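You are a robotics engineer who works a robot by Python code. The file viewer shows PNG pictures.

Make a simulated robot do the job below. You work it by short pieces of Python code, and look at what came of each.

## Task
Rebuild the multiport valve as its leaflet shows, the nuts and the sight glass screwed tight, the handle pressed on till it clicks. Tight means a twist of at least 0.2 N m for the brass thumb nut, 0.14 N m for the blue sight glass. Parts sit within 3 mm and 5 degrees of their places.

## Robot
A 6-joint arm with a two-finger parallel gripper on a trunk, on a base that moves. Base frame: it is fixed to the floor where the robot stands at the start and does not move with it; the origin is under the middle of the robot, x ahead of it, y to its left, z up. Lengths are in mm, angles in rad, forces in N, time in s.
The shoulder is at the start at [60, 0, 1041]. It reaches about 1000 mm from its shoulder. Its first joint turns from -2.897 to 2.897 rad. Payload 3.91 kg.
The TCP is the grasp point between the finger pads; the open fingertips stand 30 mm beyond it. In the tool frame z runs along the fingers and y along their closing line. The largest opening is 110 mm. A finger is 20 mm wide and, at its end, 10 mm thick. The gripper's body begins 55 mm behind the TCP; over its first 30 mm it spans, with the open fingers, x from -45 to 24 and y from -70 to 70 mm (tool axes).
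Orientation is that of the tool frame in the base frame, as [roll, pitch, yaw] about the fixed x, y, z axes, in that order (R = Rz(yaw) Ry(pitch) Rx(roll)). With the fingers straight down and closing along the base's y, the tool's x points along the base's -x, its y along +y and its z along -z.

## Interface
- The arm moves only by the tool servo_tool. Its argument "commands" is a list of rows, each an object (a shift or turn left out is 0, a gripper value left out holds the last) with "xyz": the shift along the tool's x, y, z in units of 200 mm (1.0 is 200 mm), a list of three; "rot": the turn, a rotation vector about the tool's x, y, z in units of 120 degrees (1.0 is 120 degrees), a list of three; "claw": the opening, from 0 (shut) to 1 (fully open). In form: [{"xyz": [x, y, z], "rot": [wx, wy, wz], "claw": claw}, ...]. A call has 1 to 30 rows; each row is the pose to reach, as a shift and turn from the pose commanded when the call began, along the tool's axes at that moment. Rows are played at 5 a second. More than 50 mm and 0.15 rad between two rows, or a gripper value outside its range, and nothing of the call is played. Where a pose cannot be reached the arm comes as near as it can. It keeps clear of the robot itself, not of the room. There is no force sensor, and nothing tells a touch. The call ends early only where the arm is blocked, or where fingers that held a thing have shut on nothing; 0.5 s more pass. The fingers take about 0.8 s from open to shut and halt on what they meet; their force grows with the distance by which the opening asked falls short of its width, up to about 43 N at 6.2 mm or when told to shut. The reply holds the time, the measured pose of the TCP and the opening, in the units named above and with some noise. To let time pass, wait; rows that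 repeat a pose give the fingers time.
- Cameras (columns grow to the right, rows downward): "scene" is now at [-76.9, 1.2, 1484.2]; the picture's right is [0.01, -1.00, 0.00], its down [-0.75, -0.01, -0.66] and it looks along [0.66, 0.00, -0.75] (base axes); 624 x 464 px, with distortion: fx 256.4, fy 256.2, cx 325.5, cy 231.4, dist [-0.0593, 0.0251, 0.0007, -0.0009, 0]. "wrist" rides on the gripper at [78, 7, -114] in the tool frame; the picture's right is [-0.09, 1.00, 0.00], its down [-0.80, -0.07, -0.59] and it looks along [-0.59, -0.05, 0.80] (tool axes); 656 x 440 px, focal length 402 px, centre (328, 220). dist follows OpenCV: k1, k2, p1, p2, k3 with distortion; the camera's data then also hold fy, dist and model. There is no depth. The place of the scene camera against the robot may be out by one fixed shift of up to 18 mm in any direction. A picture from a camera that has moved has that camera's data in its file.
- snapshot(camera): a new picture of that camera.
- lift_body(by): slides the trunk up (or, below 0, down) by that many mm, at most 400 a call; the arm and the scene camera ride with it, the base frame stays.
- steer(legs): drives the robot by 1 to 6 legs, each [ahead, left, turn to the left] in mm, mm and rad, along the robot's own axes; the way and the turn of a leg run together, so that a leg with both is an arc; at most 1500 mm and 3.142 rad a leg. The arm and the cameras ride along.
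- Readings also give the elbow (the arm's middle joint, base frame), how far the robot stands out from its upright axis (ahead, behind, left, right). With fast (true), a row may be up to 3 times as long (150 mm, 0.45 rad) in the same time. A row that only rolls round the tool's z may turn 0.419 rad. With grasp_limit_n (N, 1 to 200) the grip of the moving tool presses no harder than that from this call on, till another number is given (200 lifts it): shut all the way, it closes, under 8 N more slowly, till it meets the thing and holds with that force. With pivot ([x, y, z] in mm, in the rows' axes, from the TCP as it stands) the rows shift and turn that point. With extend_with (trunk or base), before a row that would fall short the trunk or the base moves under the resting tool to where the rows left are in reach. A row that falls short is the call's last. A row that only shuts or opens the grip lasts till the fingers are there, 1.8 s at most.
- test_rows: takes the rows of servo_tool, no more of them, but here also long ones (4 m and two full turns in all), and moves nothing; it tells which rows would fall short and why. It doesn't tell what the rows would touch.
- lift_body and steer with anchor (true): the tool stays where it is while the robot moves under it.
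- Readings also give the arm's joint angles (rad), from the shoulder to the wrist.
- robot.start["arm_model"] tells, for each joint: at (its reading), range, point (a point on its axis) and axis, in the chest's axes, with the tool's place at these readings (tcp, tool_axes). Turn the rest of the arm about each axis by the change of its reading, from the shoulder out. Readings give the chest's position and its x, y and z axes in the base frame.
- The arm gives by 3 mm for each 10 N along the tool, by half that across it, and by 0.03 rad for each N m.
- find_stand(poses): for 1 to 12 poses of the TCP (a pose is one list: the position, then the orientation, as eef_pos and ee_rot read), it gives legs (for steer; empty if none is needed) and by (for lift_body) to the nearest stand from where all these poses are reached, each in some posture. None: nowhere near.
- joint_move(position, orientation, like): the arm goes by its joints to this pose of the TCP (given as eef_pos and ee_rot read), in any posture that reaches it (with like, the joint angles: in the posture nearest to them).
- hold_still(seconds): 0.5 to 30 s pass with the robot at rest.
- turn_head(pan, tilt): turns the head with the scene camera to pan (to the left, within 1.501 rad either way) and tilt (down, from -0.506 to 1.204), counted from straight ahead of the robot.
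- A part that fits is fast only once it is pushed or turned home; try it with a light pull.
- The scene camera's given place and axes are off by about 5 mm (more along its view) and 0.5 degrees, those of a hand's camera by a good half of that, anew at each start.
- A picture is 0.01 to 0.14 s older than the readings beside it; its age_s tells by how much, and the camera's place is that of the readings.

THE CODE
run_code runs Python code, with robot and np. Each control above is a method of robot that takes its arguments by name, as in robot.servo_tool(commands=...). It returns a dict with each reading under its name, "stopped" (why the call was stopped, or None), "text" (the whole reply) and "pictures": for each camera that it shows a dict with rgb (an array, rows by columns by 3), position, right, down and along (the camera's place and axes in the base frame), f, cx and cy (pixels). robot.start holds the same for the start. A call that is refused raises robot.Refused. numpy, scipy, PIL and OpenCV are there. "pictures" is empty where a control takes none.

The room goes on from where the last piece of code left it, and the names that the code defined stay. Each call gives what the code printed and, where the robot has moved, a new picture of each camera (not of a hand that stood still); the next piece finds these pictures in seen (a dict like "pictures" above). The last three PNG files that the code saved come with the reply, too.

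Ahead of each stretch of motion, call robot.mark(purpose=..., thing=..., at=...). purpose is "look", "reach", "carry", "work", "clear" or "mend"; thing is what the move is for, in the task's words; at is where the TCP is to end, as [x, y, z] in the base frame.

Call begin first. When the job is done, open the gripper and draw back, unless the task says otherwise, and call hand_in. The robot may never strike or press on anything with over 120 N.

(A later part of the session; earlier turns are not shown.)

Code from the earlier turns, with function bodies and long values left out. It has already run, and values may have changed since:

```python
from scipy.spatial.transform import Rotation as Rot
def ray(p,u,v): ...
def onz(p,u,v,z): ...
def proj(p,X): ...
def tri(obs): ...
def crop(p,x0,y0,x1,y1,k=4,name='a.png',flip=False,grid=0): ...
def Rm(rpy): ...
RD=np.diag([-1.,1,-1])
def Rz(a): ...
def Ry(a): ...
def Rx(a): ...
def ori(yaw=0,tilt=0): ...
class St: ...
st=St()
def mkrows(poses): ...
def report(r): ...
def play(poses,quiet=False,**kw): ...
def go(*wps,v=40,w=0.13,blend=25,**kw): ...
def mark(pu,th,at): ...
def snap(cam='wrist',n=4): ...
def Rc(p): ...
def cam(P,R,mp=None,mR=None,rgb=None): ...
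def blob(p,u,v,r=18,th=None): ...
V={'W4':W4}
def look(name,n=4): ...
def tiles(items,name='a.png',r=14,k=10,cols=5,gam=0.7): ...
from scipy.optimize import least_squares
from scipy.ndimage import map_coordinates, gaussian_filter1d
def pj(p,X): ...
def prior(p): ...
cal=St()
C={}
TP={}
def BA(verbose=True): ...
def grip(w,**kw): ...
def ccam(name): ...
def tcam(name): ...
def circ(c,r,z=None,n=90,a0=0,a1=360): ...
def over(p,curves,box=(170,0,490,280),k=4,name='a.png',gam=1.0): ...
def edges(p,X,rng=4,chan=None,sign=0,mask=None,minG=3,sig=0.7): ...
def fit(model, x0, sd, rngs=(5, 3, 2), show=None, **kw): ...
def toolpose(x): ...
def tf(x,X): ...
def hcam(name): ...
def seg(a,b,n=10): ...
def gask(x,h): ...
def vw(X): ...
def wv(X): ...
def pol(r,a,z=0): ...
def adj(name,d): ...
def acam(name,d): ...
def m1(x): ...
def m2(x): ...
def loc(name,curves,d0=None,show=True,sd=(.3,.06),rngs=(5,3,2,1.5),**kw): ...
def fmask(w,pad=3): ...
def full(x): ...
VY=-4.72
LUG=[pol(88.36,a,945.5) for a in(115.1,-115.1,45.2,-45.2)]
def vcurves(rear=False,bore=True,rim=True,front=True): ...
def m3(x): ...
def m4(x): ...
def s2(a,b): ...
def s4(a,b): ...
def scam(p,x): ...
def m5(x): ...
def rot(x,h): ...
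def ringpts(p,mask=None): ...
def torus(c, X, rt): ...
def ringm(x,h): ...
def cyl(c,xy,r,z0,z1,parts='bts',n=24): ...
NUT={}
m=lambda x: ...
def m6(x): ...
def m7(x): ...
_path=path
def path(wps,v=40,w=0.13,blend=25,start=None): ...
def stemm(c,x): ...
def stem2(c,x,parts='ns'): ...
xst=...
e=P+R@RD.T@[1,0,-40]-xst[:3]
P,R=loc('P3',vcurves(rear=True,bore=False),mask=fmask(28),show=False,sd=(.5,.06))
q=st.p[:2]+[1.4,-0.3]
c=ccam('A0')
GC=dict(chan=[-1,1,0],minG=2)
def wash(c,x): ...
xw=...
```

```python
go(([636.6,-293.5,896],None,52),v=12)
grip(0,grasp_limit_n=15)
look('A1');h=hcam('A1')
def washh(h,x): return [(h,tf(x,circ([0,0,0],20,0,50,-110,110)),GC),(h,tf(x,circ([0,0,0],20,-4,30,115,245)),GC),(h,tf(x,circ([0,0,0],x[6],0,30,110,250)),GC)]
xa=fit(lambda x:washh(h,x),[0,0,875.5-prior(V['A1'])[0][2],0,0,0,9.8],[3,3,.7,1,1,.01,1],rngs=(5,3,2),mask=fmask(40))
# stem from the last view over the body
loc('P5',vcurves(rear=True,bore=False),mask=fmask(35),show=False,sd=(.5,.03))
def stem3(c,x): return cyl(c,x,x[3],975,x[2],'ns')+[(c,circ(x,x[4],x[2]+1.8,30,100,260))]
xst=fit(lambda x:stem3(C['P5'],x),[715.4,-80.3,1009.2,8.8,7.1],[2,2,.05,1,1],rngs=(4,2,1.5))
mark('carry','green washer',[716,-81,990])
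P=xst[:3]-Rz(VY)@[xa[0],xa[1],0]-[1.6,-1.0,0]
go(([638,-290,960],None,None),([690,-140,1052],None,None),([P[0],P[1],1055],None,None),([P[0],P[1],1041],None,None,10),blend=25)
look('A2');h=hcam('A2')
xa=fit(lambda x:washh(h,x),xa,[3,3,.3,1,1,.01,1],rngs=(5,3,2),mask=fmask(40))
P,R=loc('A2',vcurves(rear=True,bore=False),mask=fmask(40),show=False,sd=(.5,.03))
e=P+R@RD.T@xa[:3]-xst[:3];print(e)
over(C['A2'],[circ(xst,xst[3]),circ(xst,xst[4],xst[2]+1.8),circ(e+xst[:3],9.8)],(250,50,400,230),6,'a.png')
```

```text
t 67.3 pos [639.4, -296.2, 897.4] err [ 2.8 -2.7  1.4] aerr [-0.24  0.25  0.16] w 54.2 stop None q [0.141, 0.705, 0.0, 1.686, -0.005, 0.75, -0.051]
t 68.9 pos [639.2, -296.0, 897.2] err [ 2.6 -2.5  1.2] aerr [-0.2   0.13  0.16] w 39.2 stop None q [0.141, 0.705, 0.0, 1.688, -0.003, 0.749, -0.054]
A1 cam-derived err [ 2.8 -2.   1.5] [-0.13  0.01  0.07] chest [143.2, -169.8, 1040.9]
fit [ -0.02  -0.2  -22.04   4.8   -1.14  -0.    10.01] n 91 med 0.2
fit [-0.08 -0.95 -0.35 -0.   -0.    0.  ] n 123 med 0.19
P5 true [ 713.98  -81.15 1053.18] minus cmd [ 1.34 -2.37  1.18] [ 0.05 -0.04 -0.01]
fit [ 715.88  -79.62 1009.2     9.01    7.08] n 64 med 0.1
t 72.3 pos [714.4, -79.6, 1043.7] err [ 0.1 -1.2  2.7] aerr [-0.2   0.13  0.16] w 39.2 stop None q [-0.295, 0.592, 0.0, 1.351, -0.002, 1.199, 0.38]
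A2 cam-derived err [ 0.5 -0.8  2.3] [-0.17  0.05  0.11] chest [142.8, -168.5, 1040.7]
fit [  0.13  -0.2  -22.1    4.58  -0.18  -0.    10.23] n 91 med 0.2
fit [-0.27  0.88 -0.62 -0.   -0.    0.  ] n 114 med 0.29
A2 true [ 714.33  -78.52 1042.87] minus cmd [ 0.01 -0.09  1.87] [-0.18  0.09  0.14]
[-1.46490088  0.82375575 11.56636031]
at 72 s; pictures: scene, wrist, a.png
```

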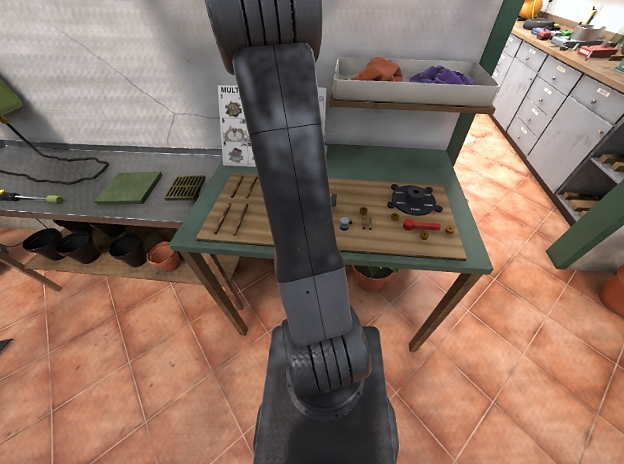

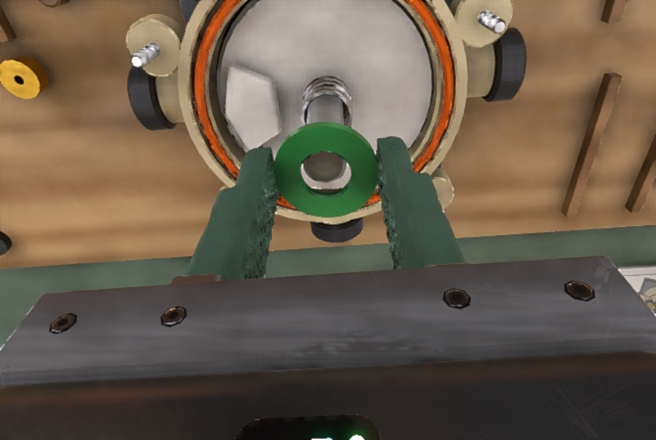

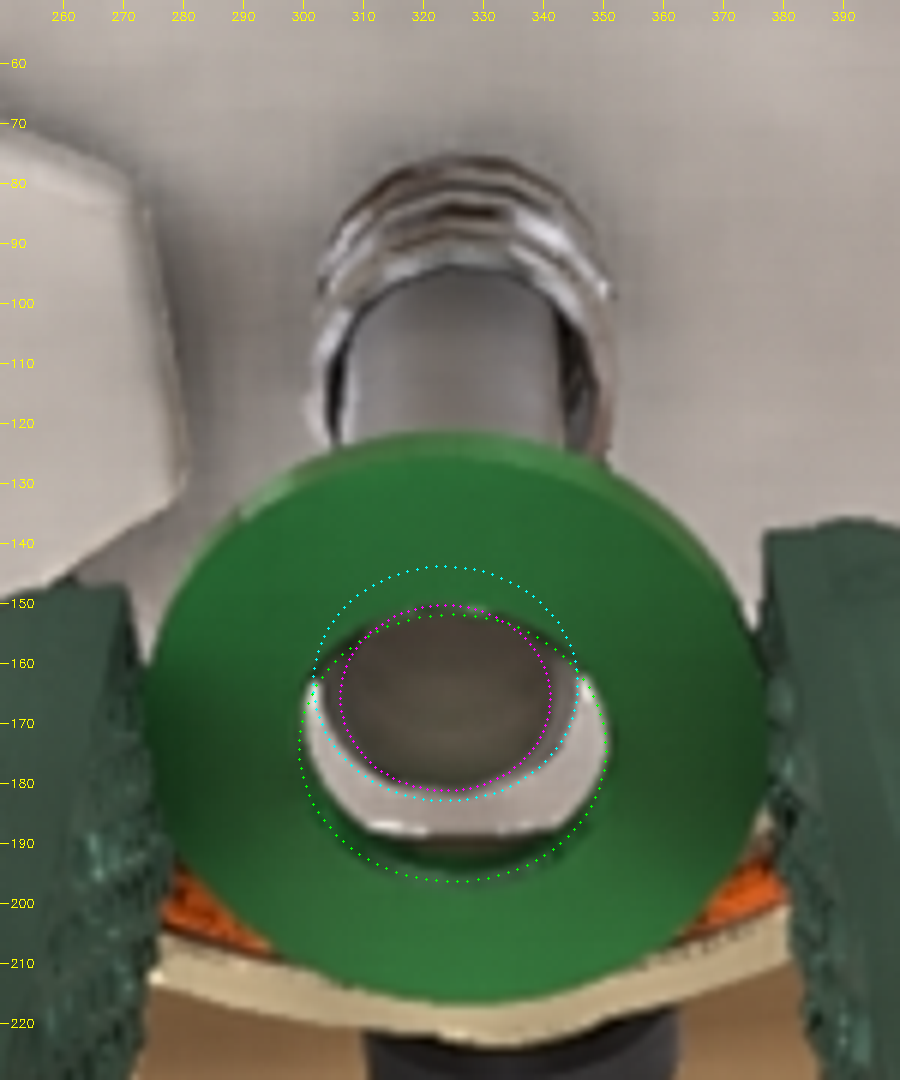

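```python
q=st.p[:2]+[1.4,-0.6]
go(([*q,1037],None,None,4),([*q,1021],None,None),v=6)
look('A3');h=hcam('A3')
xa3=fit(lambda x:washh(h,x),xa,[3,3,.3,1,1,.01,1],rngs=(5,3,2),mask=fmask(40))
crop(h,230,50,420,240,5,'a.png',grid=10)
```

```text
t 73.6 pos [717.6, -79.9, 1022.4] err [ 1.9 -0.9  1.4] aerr [-0.25  0.14  0.16] w 39.2 stop None q [-0.291, 0.621, 0.0, 1.372, -0.002, 1.15, 0.377]
A3 cam-derived err [ 1.7 -0.3  0.5] [-0.24  0.15 -0.03] chest [143.0, -168.5, 1040.7]
fit [  0.12  -0.1  -22.18   3.96  -0.73  -0.    10.59] n 87 med 0.19
at 74 s; pictures: scene, wrist, a.png
```

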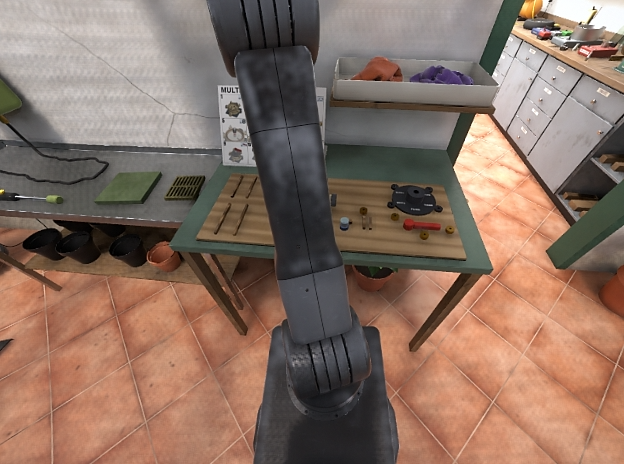

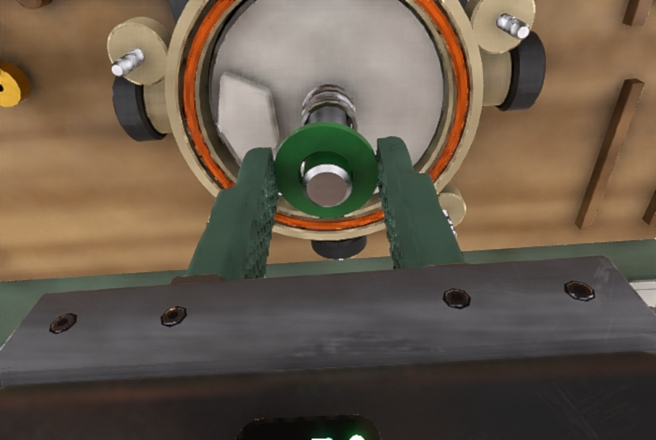

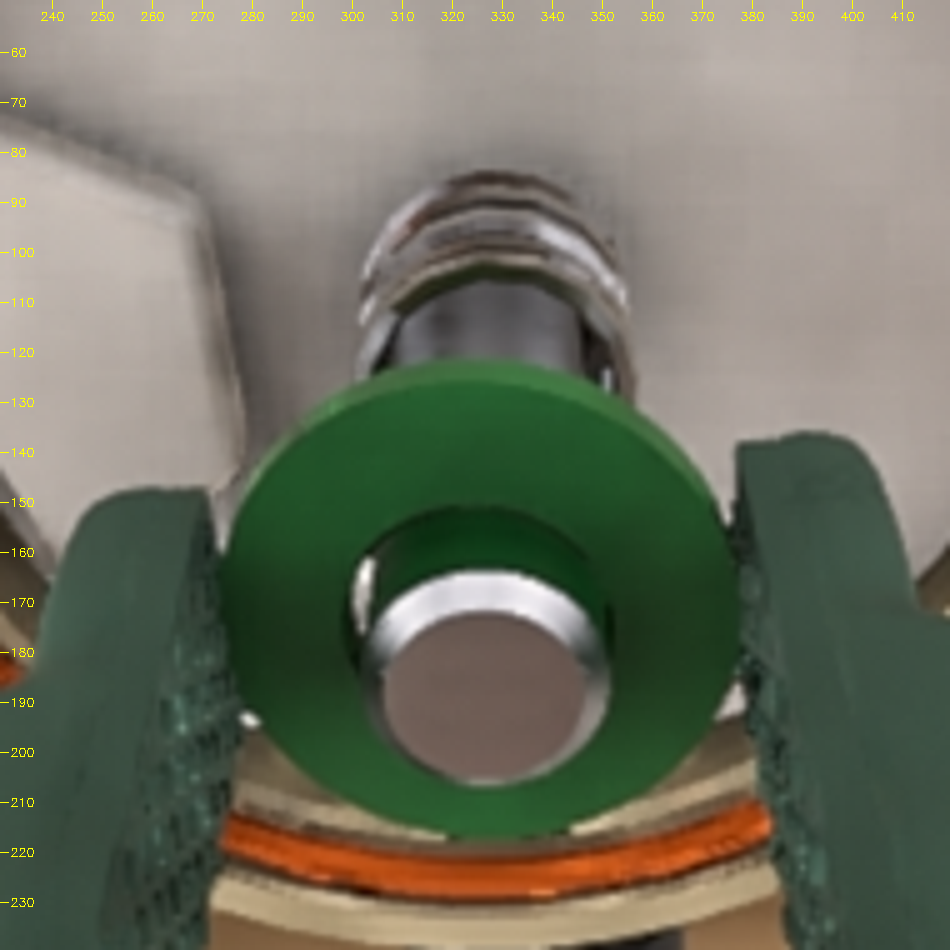

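```python
q=st.p[:2]+[-0.7,0.3]
go(([*q,987.5],None,None),v=10)
mark('clear','green washer',[*q,1055])
grip(52)
go(([*q,1054],None,None),quiet=True)
look('A4')
crop(V['A4'],180,0,480,260,4,'c.png')
mark('reach','lid',[752,-472,905])
go(([716,-130,1058],None,None),([725,-468,985],None,100),blend=25)
look('L0');c=ccam('L0');print(TP['L0'][0])
crop(c,130,0,530,290,4,'a.png',grid=10)
```

```text
t 75.0 pos [716.0, -78.9, 988.1] err [ 1.  -0.2  0.6] aerr [-0.25  0.14  0.16] w 39.2 stop None q [-0.293, 0.663, 0.0, 1.41, -0.002, 1.07, 0.38]
t 75.8 pos [715.9, -79.2, 987.6] err [ 0.9 -0.5  0.1] aerr [-0.25  0.14  0.16] w 52.0 stop None q [-0.293, 0.663, 0.0, 1.41, -0.003, 1.07, 0.38]
A4 cam-derived err [ 2.  -0.3  2.4] [-0.13  0.11  0.02] chest [142.8, -168.5, 1040.7]
t 80.2 pos [729.4, -467.3, 988.3] err [4.4 0.7 3.3] aerr [-0.43  0.09  0.39] w 99.9 stop None q [0.41, 0.826, 0.0, 1.117, -0.007, 1.196, -0.326]
L0 cam-derived err [ 2.8 -0.3  2. ] [-0.32 -0.04  0.32] chest [142.8, -169.5, 1041.6]
[ 728.61971867 -467.80744375  987.66756087]
at 80 s; pictures: scene, wrist, c.png, a.png
```

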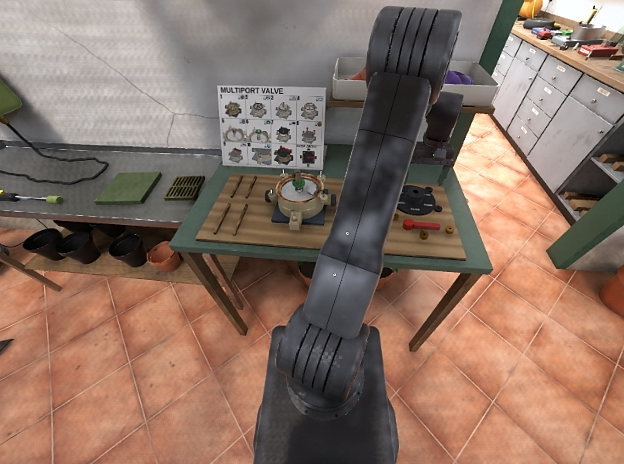

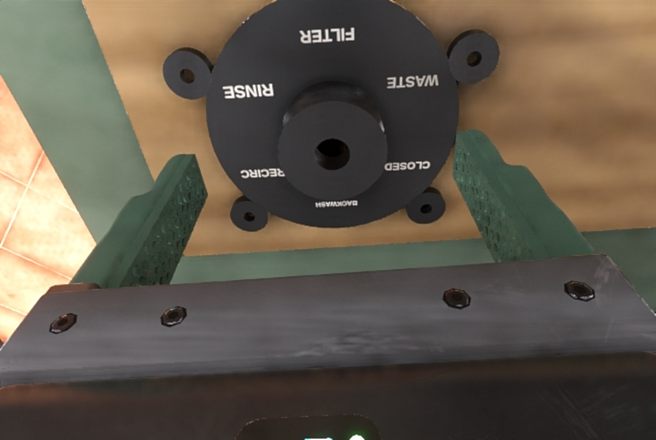

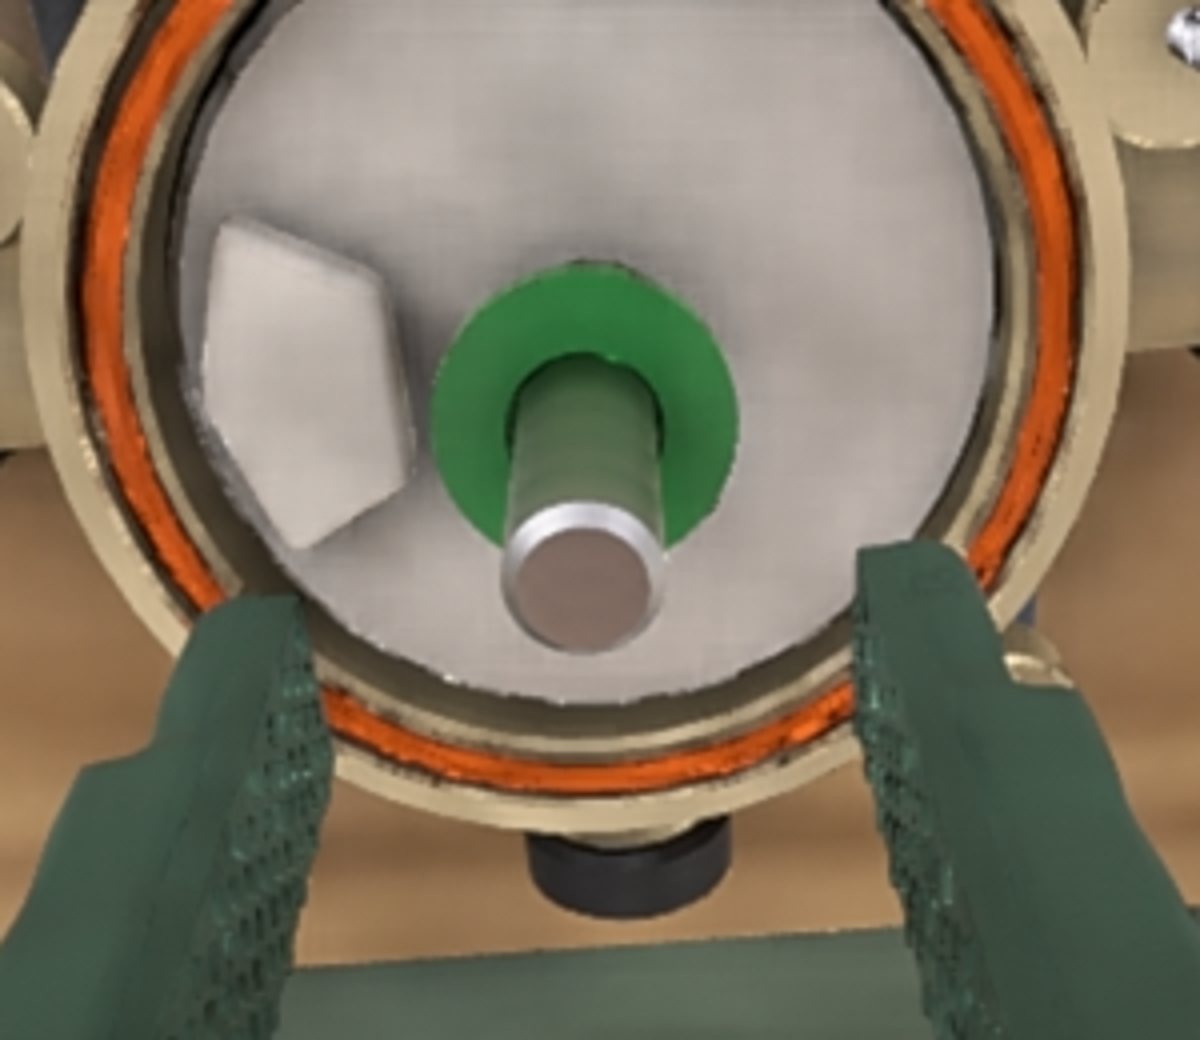

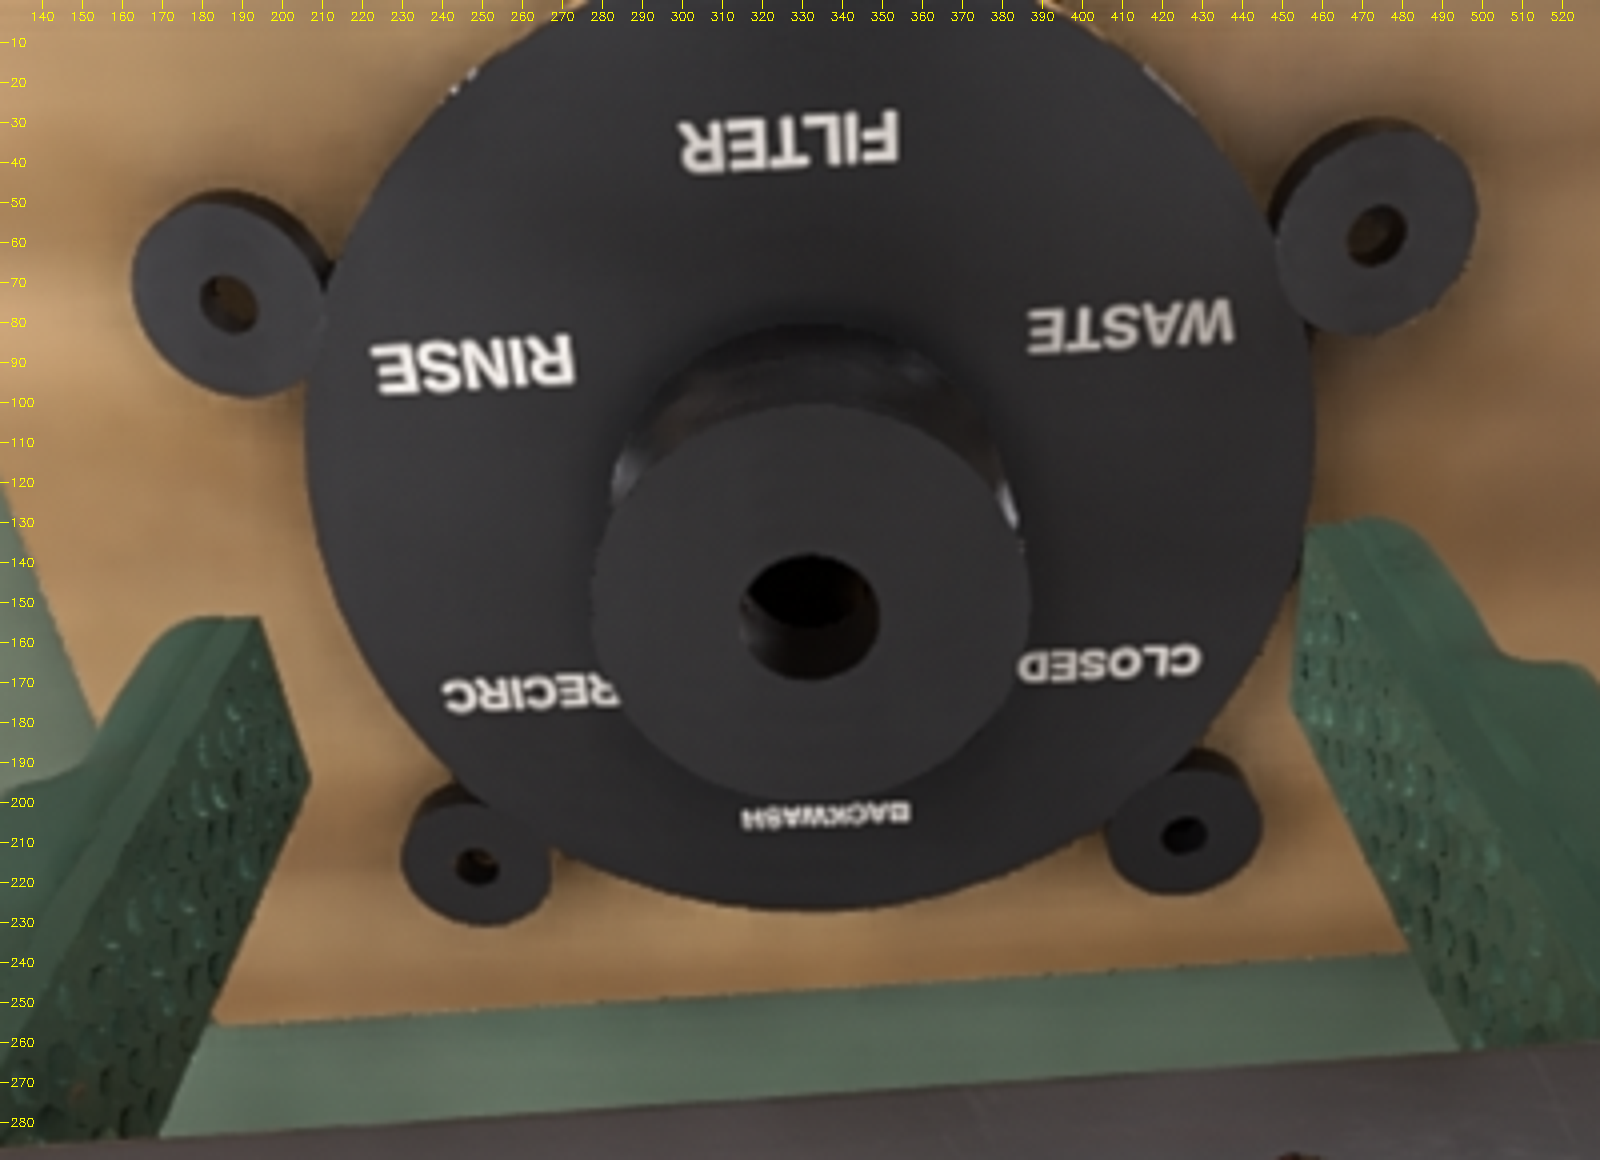

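```python
LP=[pol(88.36,a) for a in(115.1,-115.1,45.2,-45.2)]
def lidc(x,dims):
    rl,rh,ro,zb,rb,rc=dims; L=[]
    for i,q in enumerate(LP):
        sg=1 if i%2==0 else -1
        L+=[circ(q,rl,0,30,sg*-30,sg*(130 if i<2 else 105)),circ(q,rh,0,20)]
    L+=[circ([0,0],ro,0,25,-33,33),circ([0,0],ro,0,25,57,100),circ([0,0],ro,0,25,-100,-57),circ([0,0],rc,zb,30),circ([0,0],rb,zb,30,120,240)]
    return [tf(x,X) for X in L]
x0=np.mean([onz(c,*uv,869) for uv in[(186.5,75.5),(473.5,58)]],0)+Rz(VY)@[37.5,0,0];print(x0)
xl=fit(lambda x:[(c,X) for X in lidc(x,x[6:])],[*x0,0,0,VY,13,4,76.3,36,28,9.8],[3,3,3,.05,.05,3,1,1,1,5,3,1],rngs=(6,4,2,1.5),mask=fmask(100),minG=1.5)
over(c,lidc(xl,xl[6:]),(130,0,530,260),4,gam=0.6)
# studs
def studtop(obs): return wv(tri([(C[w],*uv) for w,uv in obs])[0])
print(studtop([('G3',(89.5,186.3)),('W4',(172.8,129.8)),('R2',(121.3,64.8)),('O4',(157.7,125))]),LUG[1])
print(studtop([('G3',(568,146.7)),('R2',(522.2,26.8)),('O4',(466.5,98.3))]),LUG[0])
```

```text
[ 753.3975632  -468.34129874  869.        ]
fit [ 753.51 -469.1   869.07    0.01    0.28   -6.11   13.47    4.     76.13   31.68   30.22    9.62] n 325 med 0.1
[-37.32006124 -79.82641766 967.75653436] [-37.48226099 -80.01605908 945.5       ]
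[-37.2619478   79.84952671 967.60018709] [-37.48226099  80.01605908 945.5       ]
at 80 s; pictures: a.png
```

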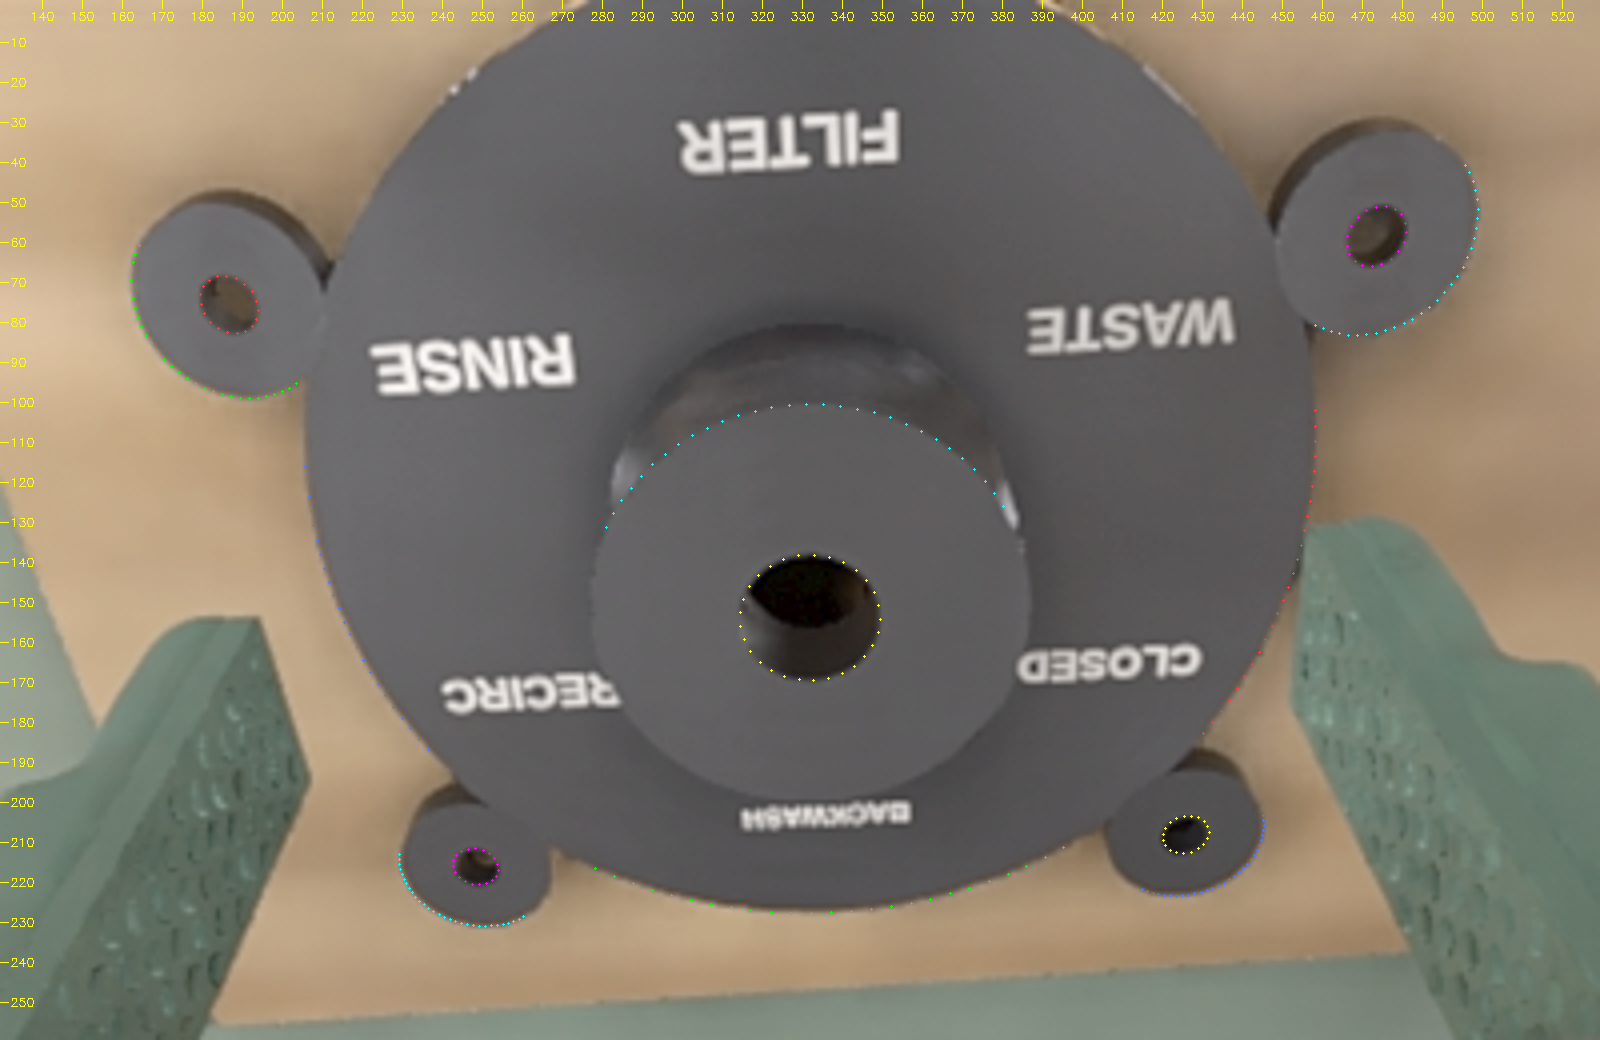

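```python
LD=xl[6:].copy()
go(([750.3,-469.0,940],ori(-6.4),80),([750.3,-469.0,904.5],None,None,14),v=25,blend=12)
look('L1');h=hcam('L1')
xlh=fit(lambda x:[(h,X) for X in lidc(x,LD)],[0,0,-37,0,0,0],[3,3,3,.3,.3,3],rngs=(8,4,2,1.5),mask=fmask(80),minG=1.5)
assert abs(xlh[0])<3.5 and abs(xlh[1])<4
grip(0,grasp_limit_n=35)
mark('carry','lid',[716,-81,989])
P=np.array([716.1,-80.3,0])-[1.0,-0.6,0]
go(([748,-466,960],None,None,30),([720,-280,1072],ori(VY),None),([P[0],P[1],1072],None,None),([P[0],P[1],1050],None,None,12),blend=25)
look('L2');h=hcam('L2')
xlh=fit(lambda x:[(h,X) for X in lidc(x,LD)],xlh,[3,3,3,.3,.3,3],rngs=(8,4,2,1.5),mask=fmask(60),minG=1.5)
over(h,lidc(xlh,LD),(60,0,610,290),3,gam=0.7)
```

```text
t 81.9 pos [752.5, -471.0, 907.4] err [ 2.2 -2.   2.9] aerr [0.15 0.04 0.41] w 81.8 stop None q [0.401, 0.976, 0.0, 1.077, 0.002, 1.087, -0.293]
L1 cam-derived err [ 3.9 -2.3  1.3] [ 0.05 -0.06  0.33] chest [142.9, -169.6, 1041.6]
fit [  0.25   0.68 -37.57  -0.02   0.19  -0.16] n 183 med 0.19
t 82.8 pos [753.0, -469.0, 906.0] err [2.7 0.  1.5] aerr [-0.02  0.12  0.41] w 59.9 stop None q [0.4, 0.976, 0.0, 1.08, -0.003, 1.087, -0.29]
t 87.2 pos [715.3, -80.9, 1050.8] err [ 0.2 -1.2  0.8] aerr [0.11 0.22 0.1 ] w 59.9 stop None q [-0.29, 0.583, 0.0, 1.339, 0.002, 1.22, 0.375]
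L2 cam-derived err [ 0.  -0.9  1.6] [0.02 0.09 0.04] chest [143.5, -168.8, 1042.7]
fit [  0.22   0.07 -37.13   0.04   0.14  -0.17] n 178 med 0.15
at 87 s; pictures: scene, wrist, a.png
```

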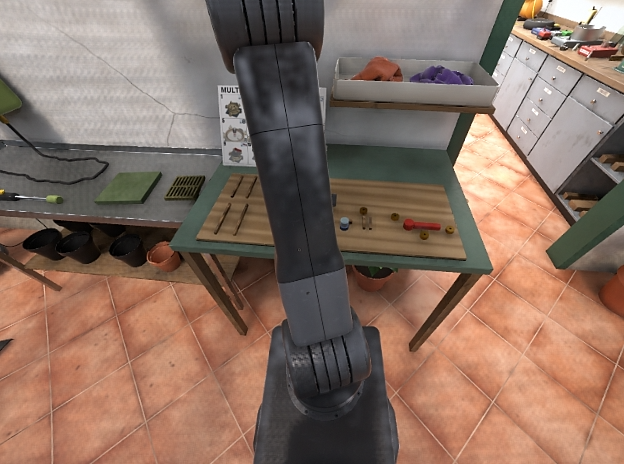

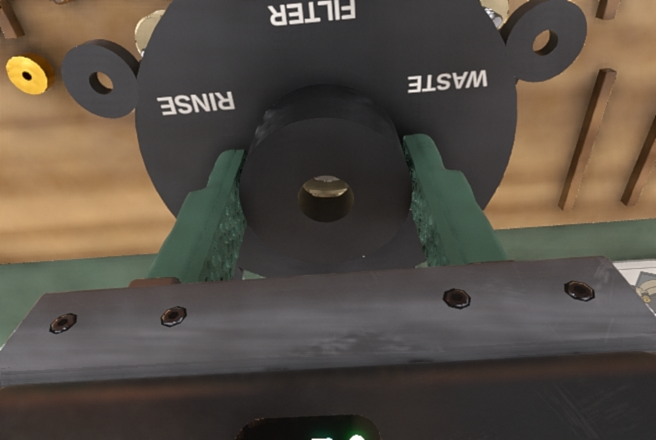

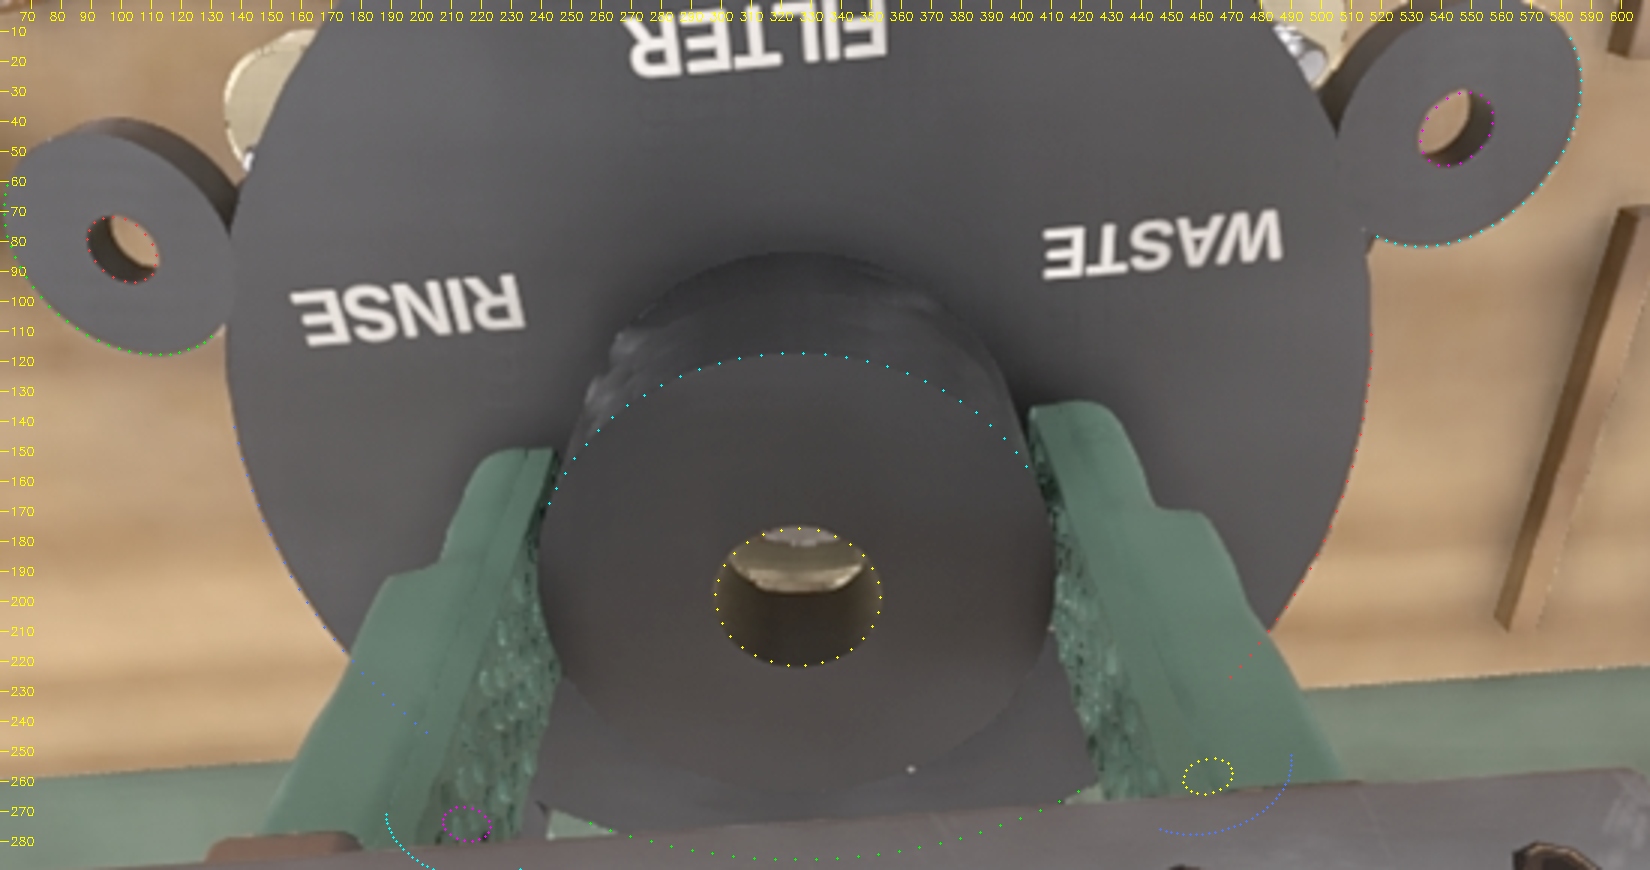

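```python
from scipy.ndimage import gaussian_filter
def patch(ref,centre,hx,hy,z,step=0.6,yaw=None):
    g=np.mgrid[-hx:hx:step,-hy:hy:step].reshape(2,-1).T; X=np.c_[g,np.zeros(len(g))]@Rz(VY if yaw is None else yaw).T+[centre[0],centre[1],z]
    uv=pj(C[ref],X); ok=(uv[:,0]>3)&(uv[:,0]<652)&(uv[:,1]>3)&(uv[:,1]<288-uv[:,0]*0.068)&fmask(V[ref]['w'])(uv[:,0],uv[:,1])
    return ref,X[ok],uv[ok]
def samp(im,uv): return np.stack([map_coordinates(im[...,k],[uv[:,1],uv[:,0]],order=1,mode='nearest') for k in range(3)],1)
def ploc(name,patches,sd=(.6,.05),curves=None,excl=None):
    x=np.zeros(6); sdv=np.array([sd[0]]*3+[sd[1]]*3); P0,R0=prior(V[name]); fm=fmask(V[name]['w'],5)
    ac=lambda x:cam(P0+x[:3],Rot.from_rotvec(np.radians(x[3:])).as_matrix()@R0,cal.mp,cal.mR,V[name]['rgb'])
    for sg in(2.5,1.0):
        cur=gaussian_filter(V[name]['rgb'].astype(float),(sg,sg,0)); D=[]
        for ref,X,uv in patches:
            u=pj(ac(x),X); ok=(u[:,0]>5)&(u[:,0]<650)&(u[:,1]>5)&(u[:,1]<286-u[:,0]*0.068)&fm(u[:,0],u[:,1])
            if excl is not None: ok&=excl(u[:,0],u[:,1])
            if ok.sum()<100: continue
            im=gaussian_filter(V[ref]['rgb'].astype(float),(sg,sg,0)); a=samp(im,uv[ok]); a-=a.mean(0)
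            g=np.sqrt((((samp(im,uv[ok]+[.5,0])-samp(im,uv[ok]-[.5,0]))**2).sum()+((samp(im,uv[ok]+[0,.5])-samp(im,uv[ok]-[0,.5]))**2).sum())/2)
            D.append((X[ok],a,g))
        def f(x):
            c=ac(x);res=[x/sdv]
            for X,a,g in D:
                b=samp(cur,pj(c,X)); b-=b.mean(0); b*=np.linalg.norm(a,axis=0)/np.linalg.norm(b,axis=0); res.append(((b-a)/g/0.25).ravel())
            return np.concatenate(res)
        so=least_squares(f,x,x_scale=sdv,diff_step=None,jac='3-point'); x=so.x
    P,R=adj(name,x); TP[name]=(P,R); C[name]=ac(x)
    print(name,len(D),'d',x.round(2),'true',P.round(2),'minus cmd',(P-V[name]['cmdp']).round(2),np.degrees(Rot.from_matrix(R@V[name]['cmdR'].T).as_rotvec()).round(2))
    return P,R
for n in('A4','A3'): loc(n,vcurves(rear=True,bore=False),mask=fmask(V[n]['w']),show=False,sd=(.5,.03))
xst=fit(lambda x:stem3(C['A4'],x),[715.8,-80,1009.2,9,7.1],[2,2,.05,1,1],rngs=(4,2,1.5))
def around(ref): return [patch(ref,NUT['A'],17,17,877.4),patch(ref,[765,118],16,10,870),patch(ref,[880,108],20,10,870),patch(ref,[722,108],14,10,870),patch(ref,[905,60],12,25,863),patch(ref,[875,-330],12,25,863)]
for ref in('A4','P5','A2','A3'):
    P,R=ploc('L2',around(ref)); print(P+R@RD.T@(xlh[:3]+[0,0,20]))
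```

```text
fit [-0.31  0.17 -0.75 -0.   -0.    0.01] n 103 med 0.2
A4 true [ 716.48  -79.31 1055.69] minus cmd [ 1.46 -0.58  1.69] [-0.19  0.12  0.1 ]
fit [-0.64 -0.19 -0.59  0.    0.   -0.  ] n 119 med 0.2
A3 true [ 716.85  -79.8  1021.34] minus cmd [ 1.13 -0.78  0.34] [-0.24  0.14  0.06]
fit [ 715.82  -79.43 1009.2     9.13    7.13] n 64 med 0.1
L2 6 d [-0.04  0.35 -0.38 -0.03 -0.    0.03] true [ 715.16  -80.42 1050.8 ] minus cmd [ 0.06 -0.72  0.8 ] [0.03 0.15 0.1 ]
[ 715.34160884  -80.3500916  1033.67688056]
L2 6 d [-0.15  0.25 -0.35  0.01  0.01 -0.01] true [ 715.05  -80.51 1050.83] minus cmd [-0.05 -0.81  0.83] [0.07 0.17 0.06]
[ 715.22730581  -80.43316721 1033.70488298]
L2 6 d [-0.31  0.29 -0.21 -0.04  0.02  0.06] true [ 714.89  -80.47 1050.98] minus cmd [-0.21 -0.77  0.98] [0.02 0.18 0.12]
[ 715.06953085  -80.41133659 1033.8481514 ]
L2 6 d [-0.05  0.02 -0.53 -0.05  0.04  0.04] true [ 715.15  -80.75 1050.65] minus cmd [ 0.05 -1.05  0.65] [0.01 0.2  0.11]
[ 715.32312994  -80.68736344 1033.52620436]
at 87 s; pictures: none, as the robot has not moved
```

```python
q=st.p[:2]+[0.2,0.8]
go(([*q,1035],None,None),([*q,1024],None,None,5),([q[0]+.2,q[1]-.8,1013],None,None,5),v=8)
look('L3');h=hcam('L3')
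xlh=fit(lambda x:[(h,X) for X in lidc(x,LD)],xlh,[3,3,3,.3,.3,3],rngs=(4,2,1.5),mask=fmask(60),minG=1.5)
for ref in('A4','A3','R2'):
    P,R=ploc('L3',around(ref)); print(wv(P+R@RD.T@xlh[:3]))
over(C['L3'],[vw(circ(q_,2.4,967.7,30)) for q_ in LUG]+[vw(circ(q_,13,945.5,50)) for q_ in LUG],(60,0,610,290),3,gam=0.7)
```

```text
t 89.0 pos [717.4, -80.5, 1014.2] err [ 1.9 -0.8  1.2] aerr [0.11 0.22 0.1 ] w 59.9 stop None q [-0.29, 0.63, 0.0, 1.381, 0.002, 1.131, 0.375]
L3 cam-derived err [0.2 0.4 1. ] [0.07 0.08 0.06] chest [143.6, -168.8, 1042.7]
fit [  0.25   0.01 -37.1    0.14   0.12  -0.14] n 176 med 0.19
L3 4 d [ 0.33 -0.05 -0.39 -0.01 -0.01 -0.  ] true [ 716.9   -79.94 1013.71] minus cmd [ 1.4  -0.24  0.71] [0.08 0.14 0.08]
[  0.58860669   1.32646204 976.60679999]
L3 4 d [ 0.19 -0.49 -0.49 -0.02 -0.    0.01] true [ 716.75  -80.39 1013.6 ] minus cmd [ 1.25 -0.69  0.6 ] [0.07 0.15 0.09]
[  0.48086629   0.85925084 976.50540298]
L3 4 d [ 0.35 -0.33 -0.34 -0.   -0.01 -0.01] true [ 716.92  -80.23 1013.75] minus cmd [ 1.42 -0.53  0.75] [0.09 0.14 0.07]
[  0.63891895   1.04572021 976.65001795]
at 89 s; pictures: scene, wrist, a.png
```

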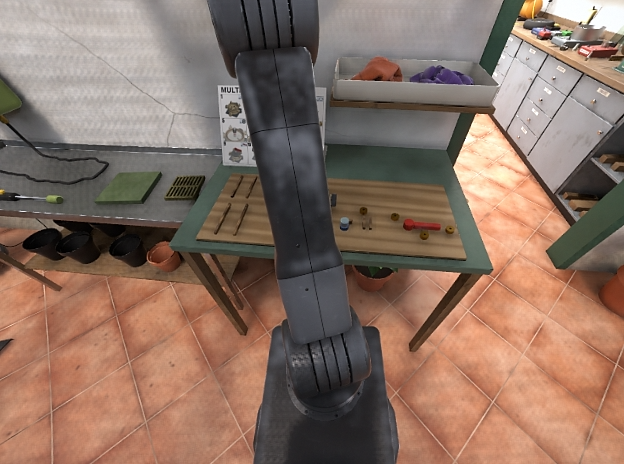

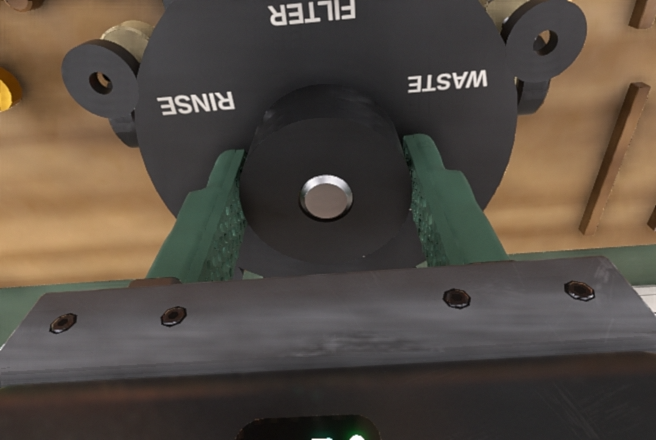

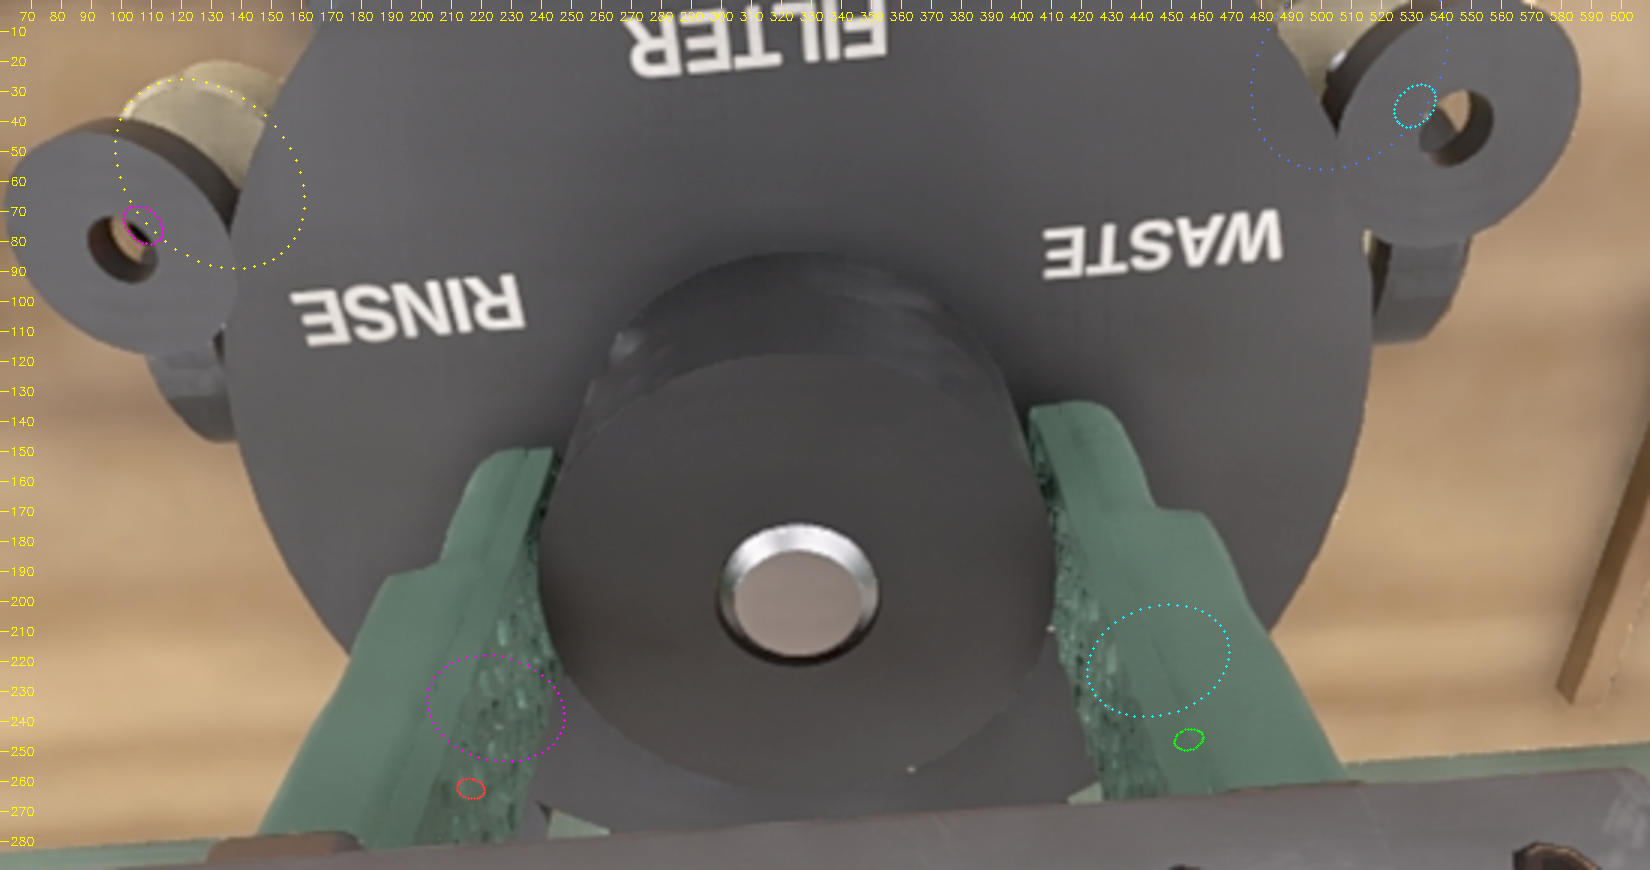

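```python
q=st.p[:2]+[-0.6,-1.0]
go(([*q,1011.5],None,None,2),([*q,1002],None,None),v=4)
look('L4');h=hcam('L4')
xlh=fit(lambda x:[(h,X) for X in lidc(x,LD)],xlh,[3,3,3,.3,.3,3],rngs=(4,2,1.5),mask=fmask(60),minG=1.5)
P,R=ploc('L4',around('R2')); print(wv(P+R@RD.T@xlh[:3]))
over(C['L4'],[vw(circ(q_,2.4,967.7,30)) for q_ in LUG]+[vw(circ(q_,13,945.5,50)) for q_ in LUG],(60,0,610,290),3,gam=0.7)
```

```text
t 90.3 pos [716.6, -80.1, 1003.9] err [1.7 0.6 1.9] aerr [0.11 0.28 0.1 ] w 59.9 stop None q [-0.288, 0.642, 0.0, 1.395, 0.002, 1.105, 0.372]
L4 cam-derived err [ 2.4 -0.4  1.1] [0.02 0.15 0.07] chest [143.6, -168.6, 1042.7]
fit [  0.25   0.03 -37.12   0.13   0.11  -0.14] n 161 med 0.18
L4 4 d [-0.08 -0.61  0.07 -0.02  0.01 -0.03] true [ 716.87  -81.2  1003.57] minus cmd [ 1.97 -0.5   1.57] [0.05 0.22 0.06]
[  0.61733194   0.06260971 966.44599353]
at 90 s; pictures: scene, wrist, a.png
```

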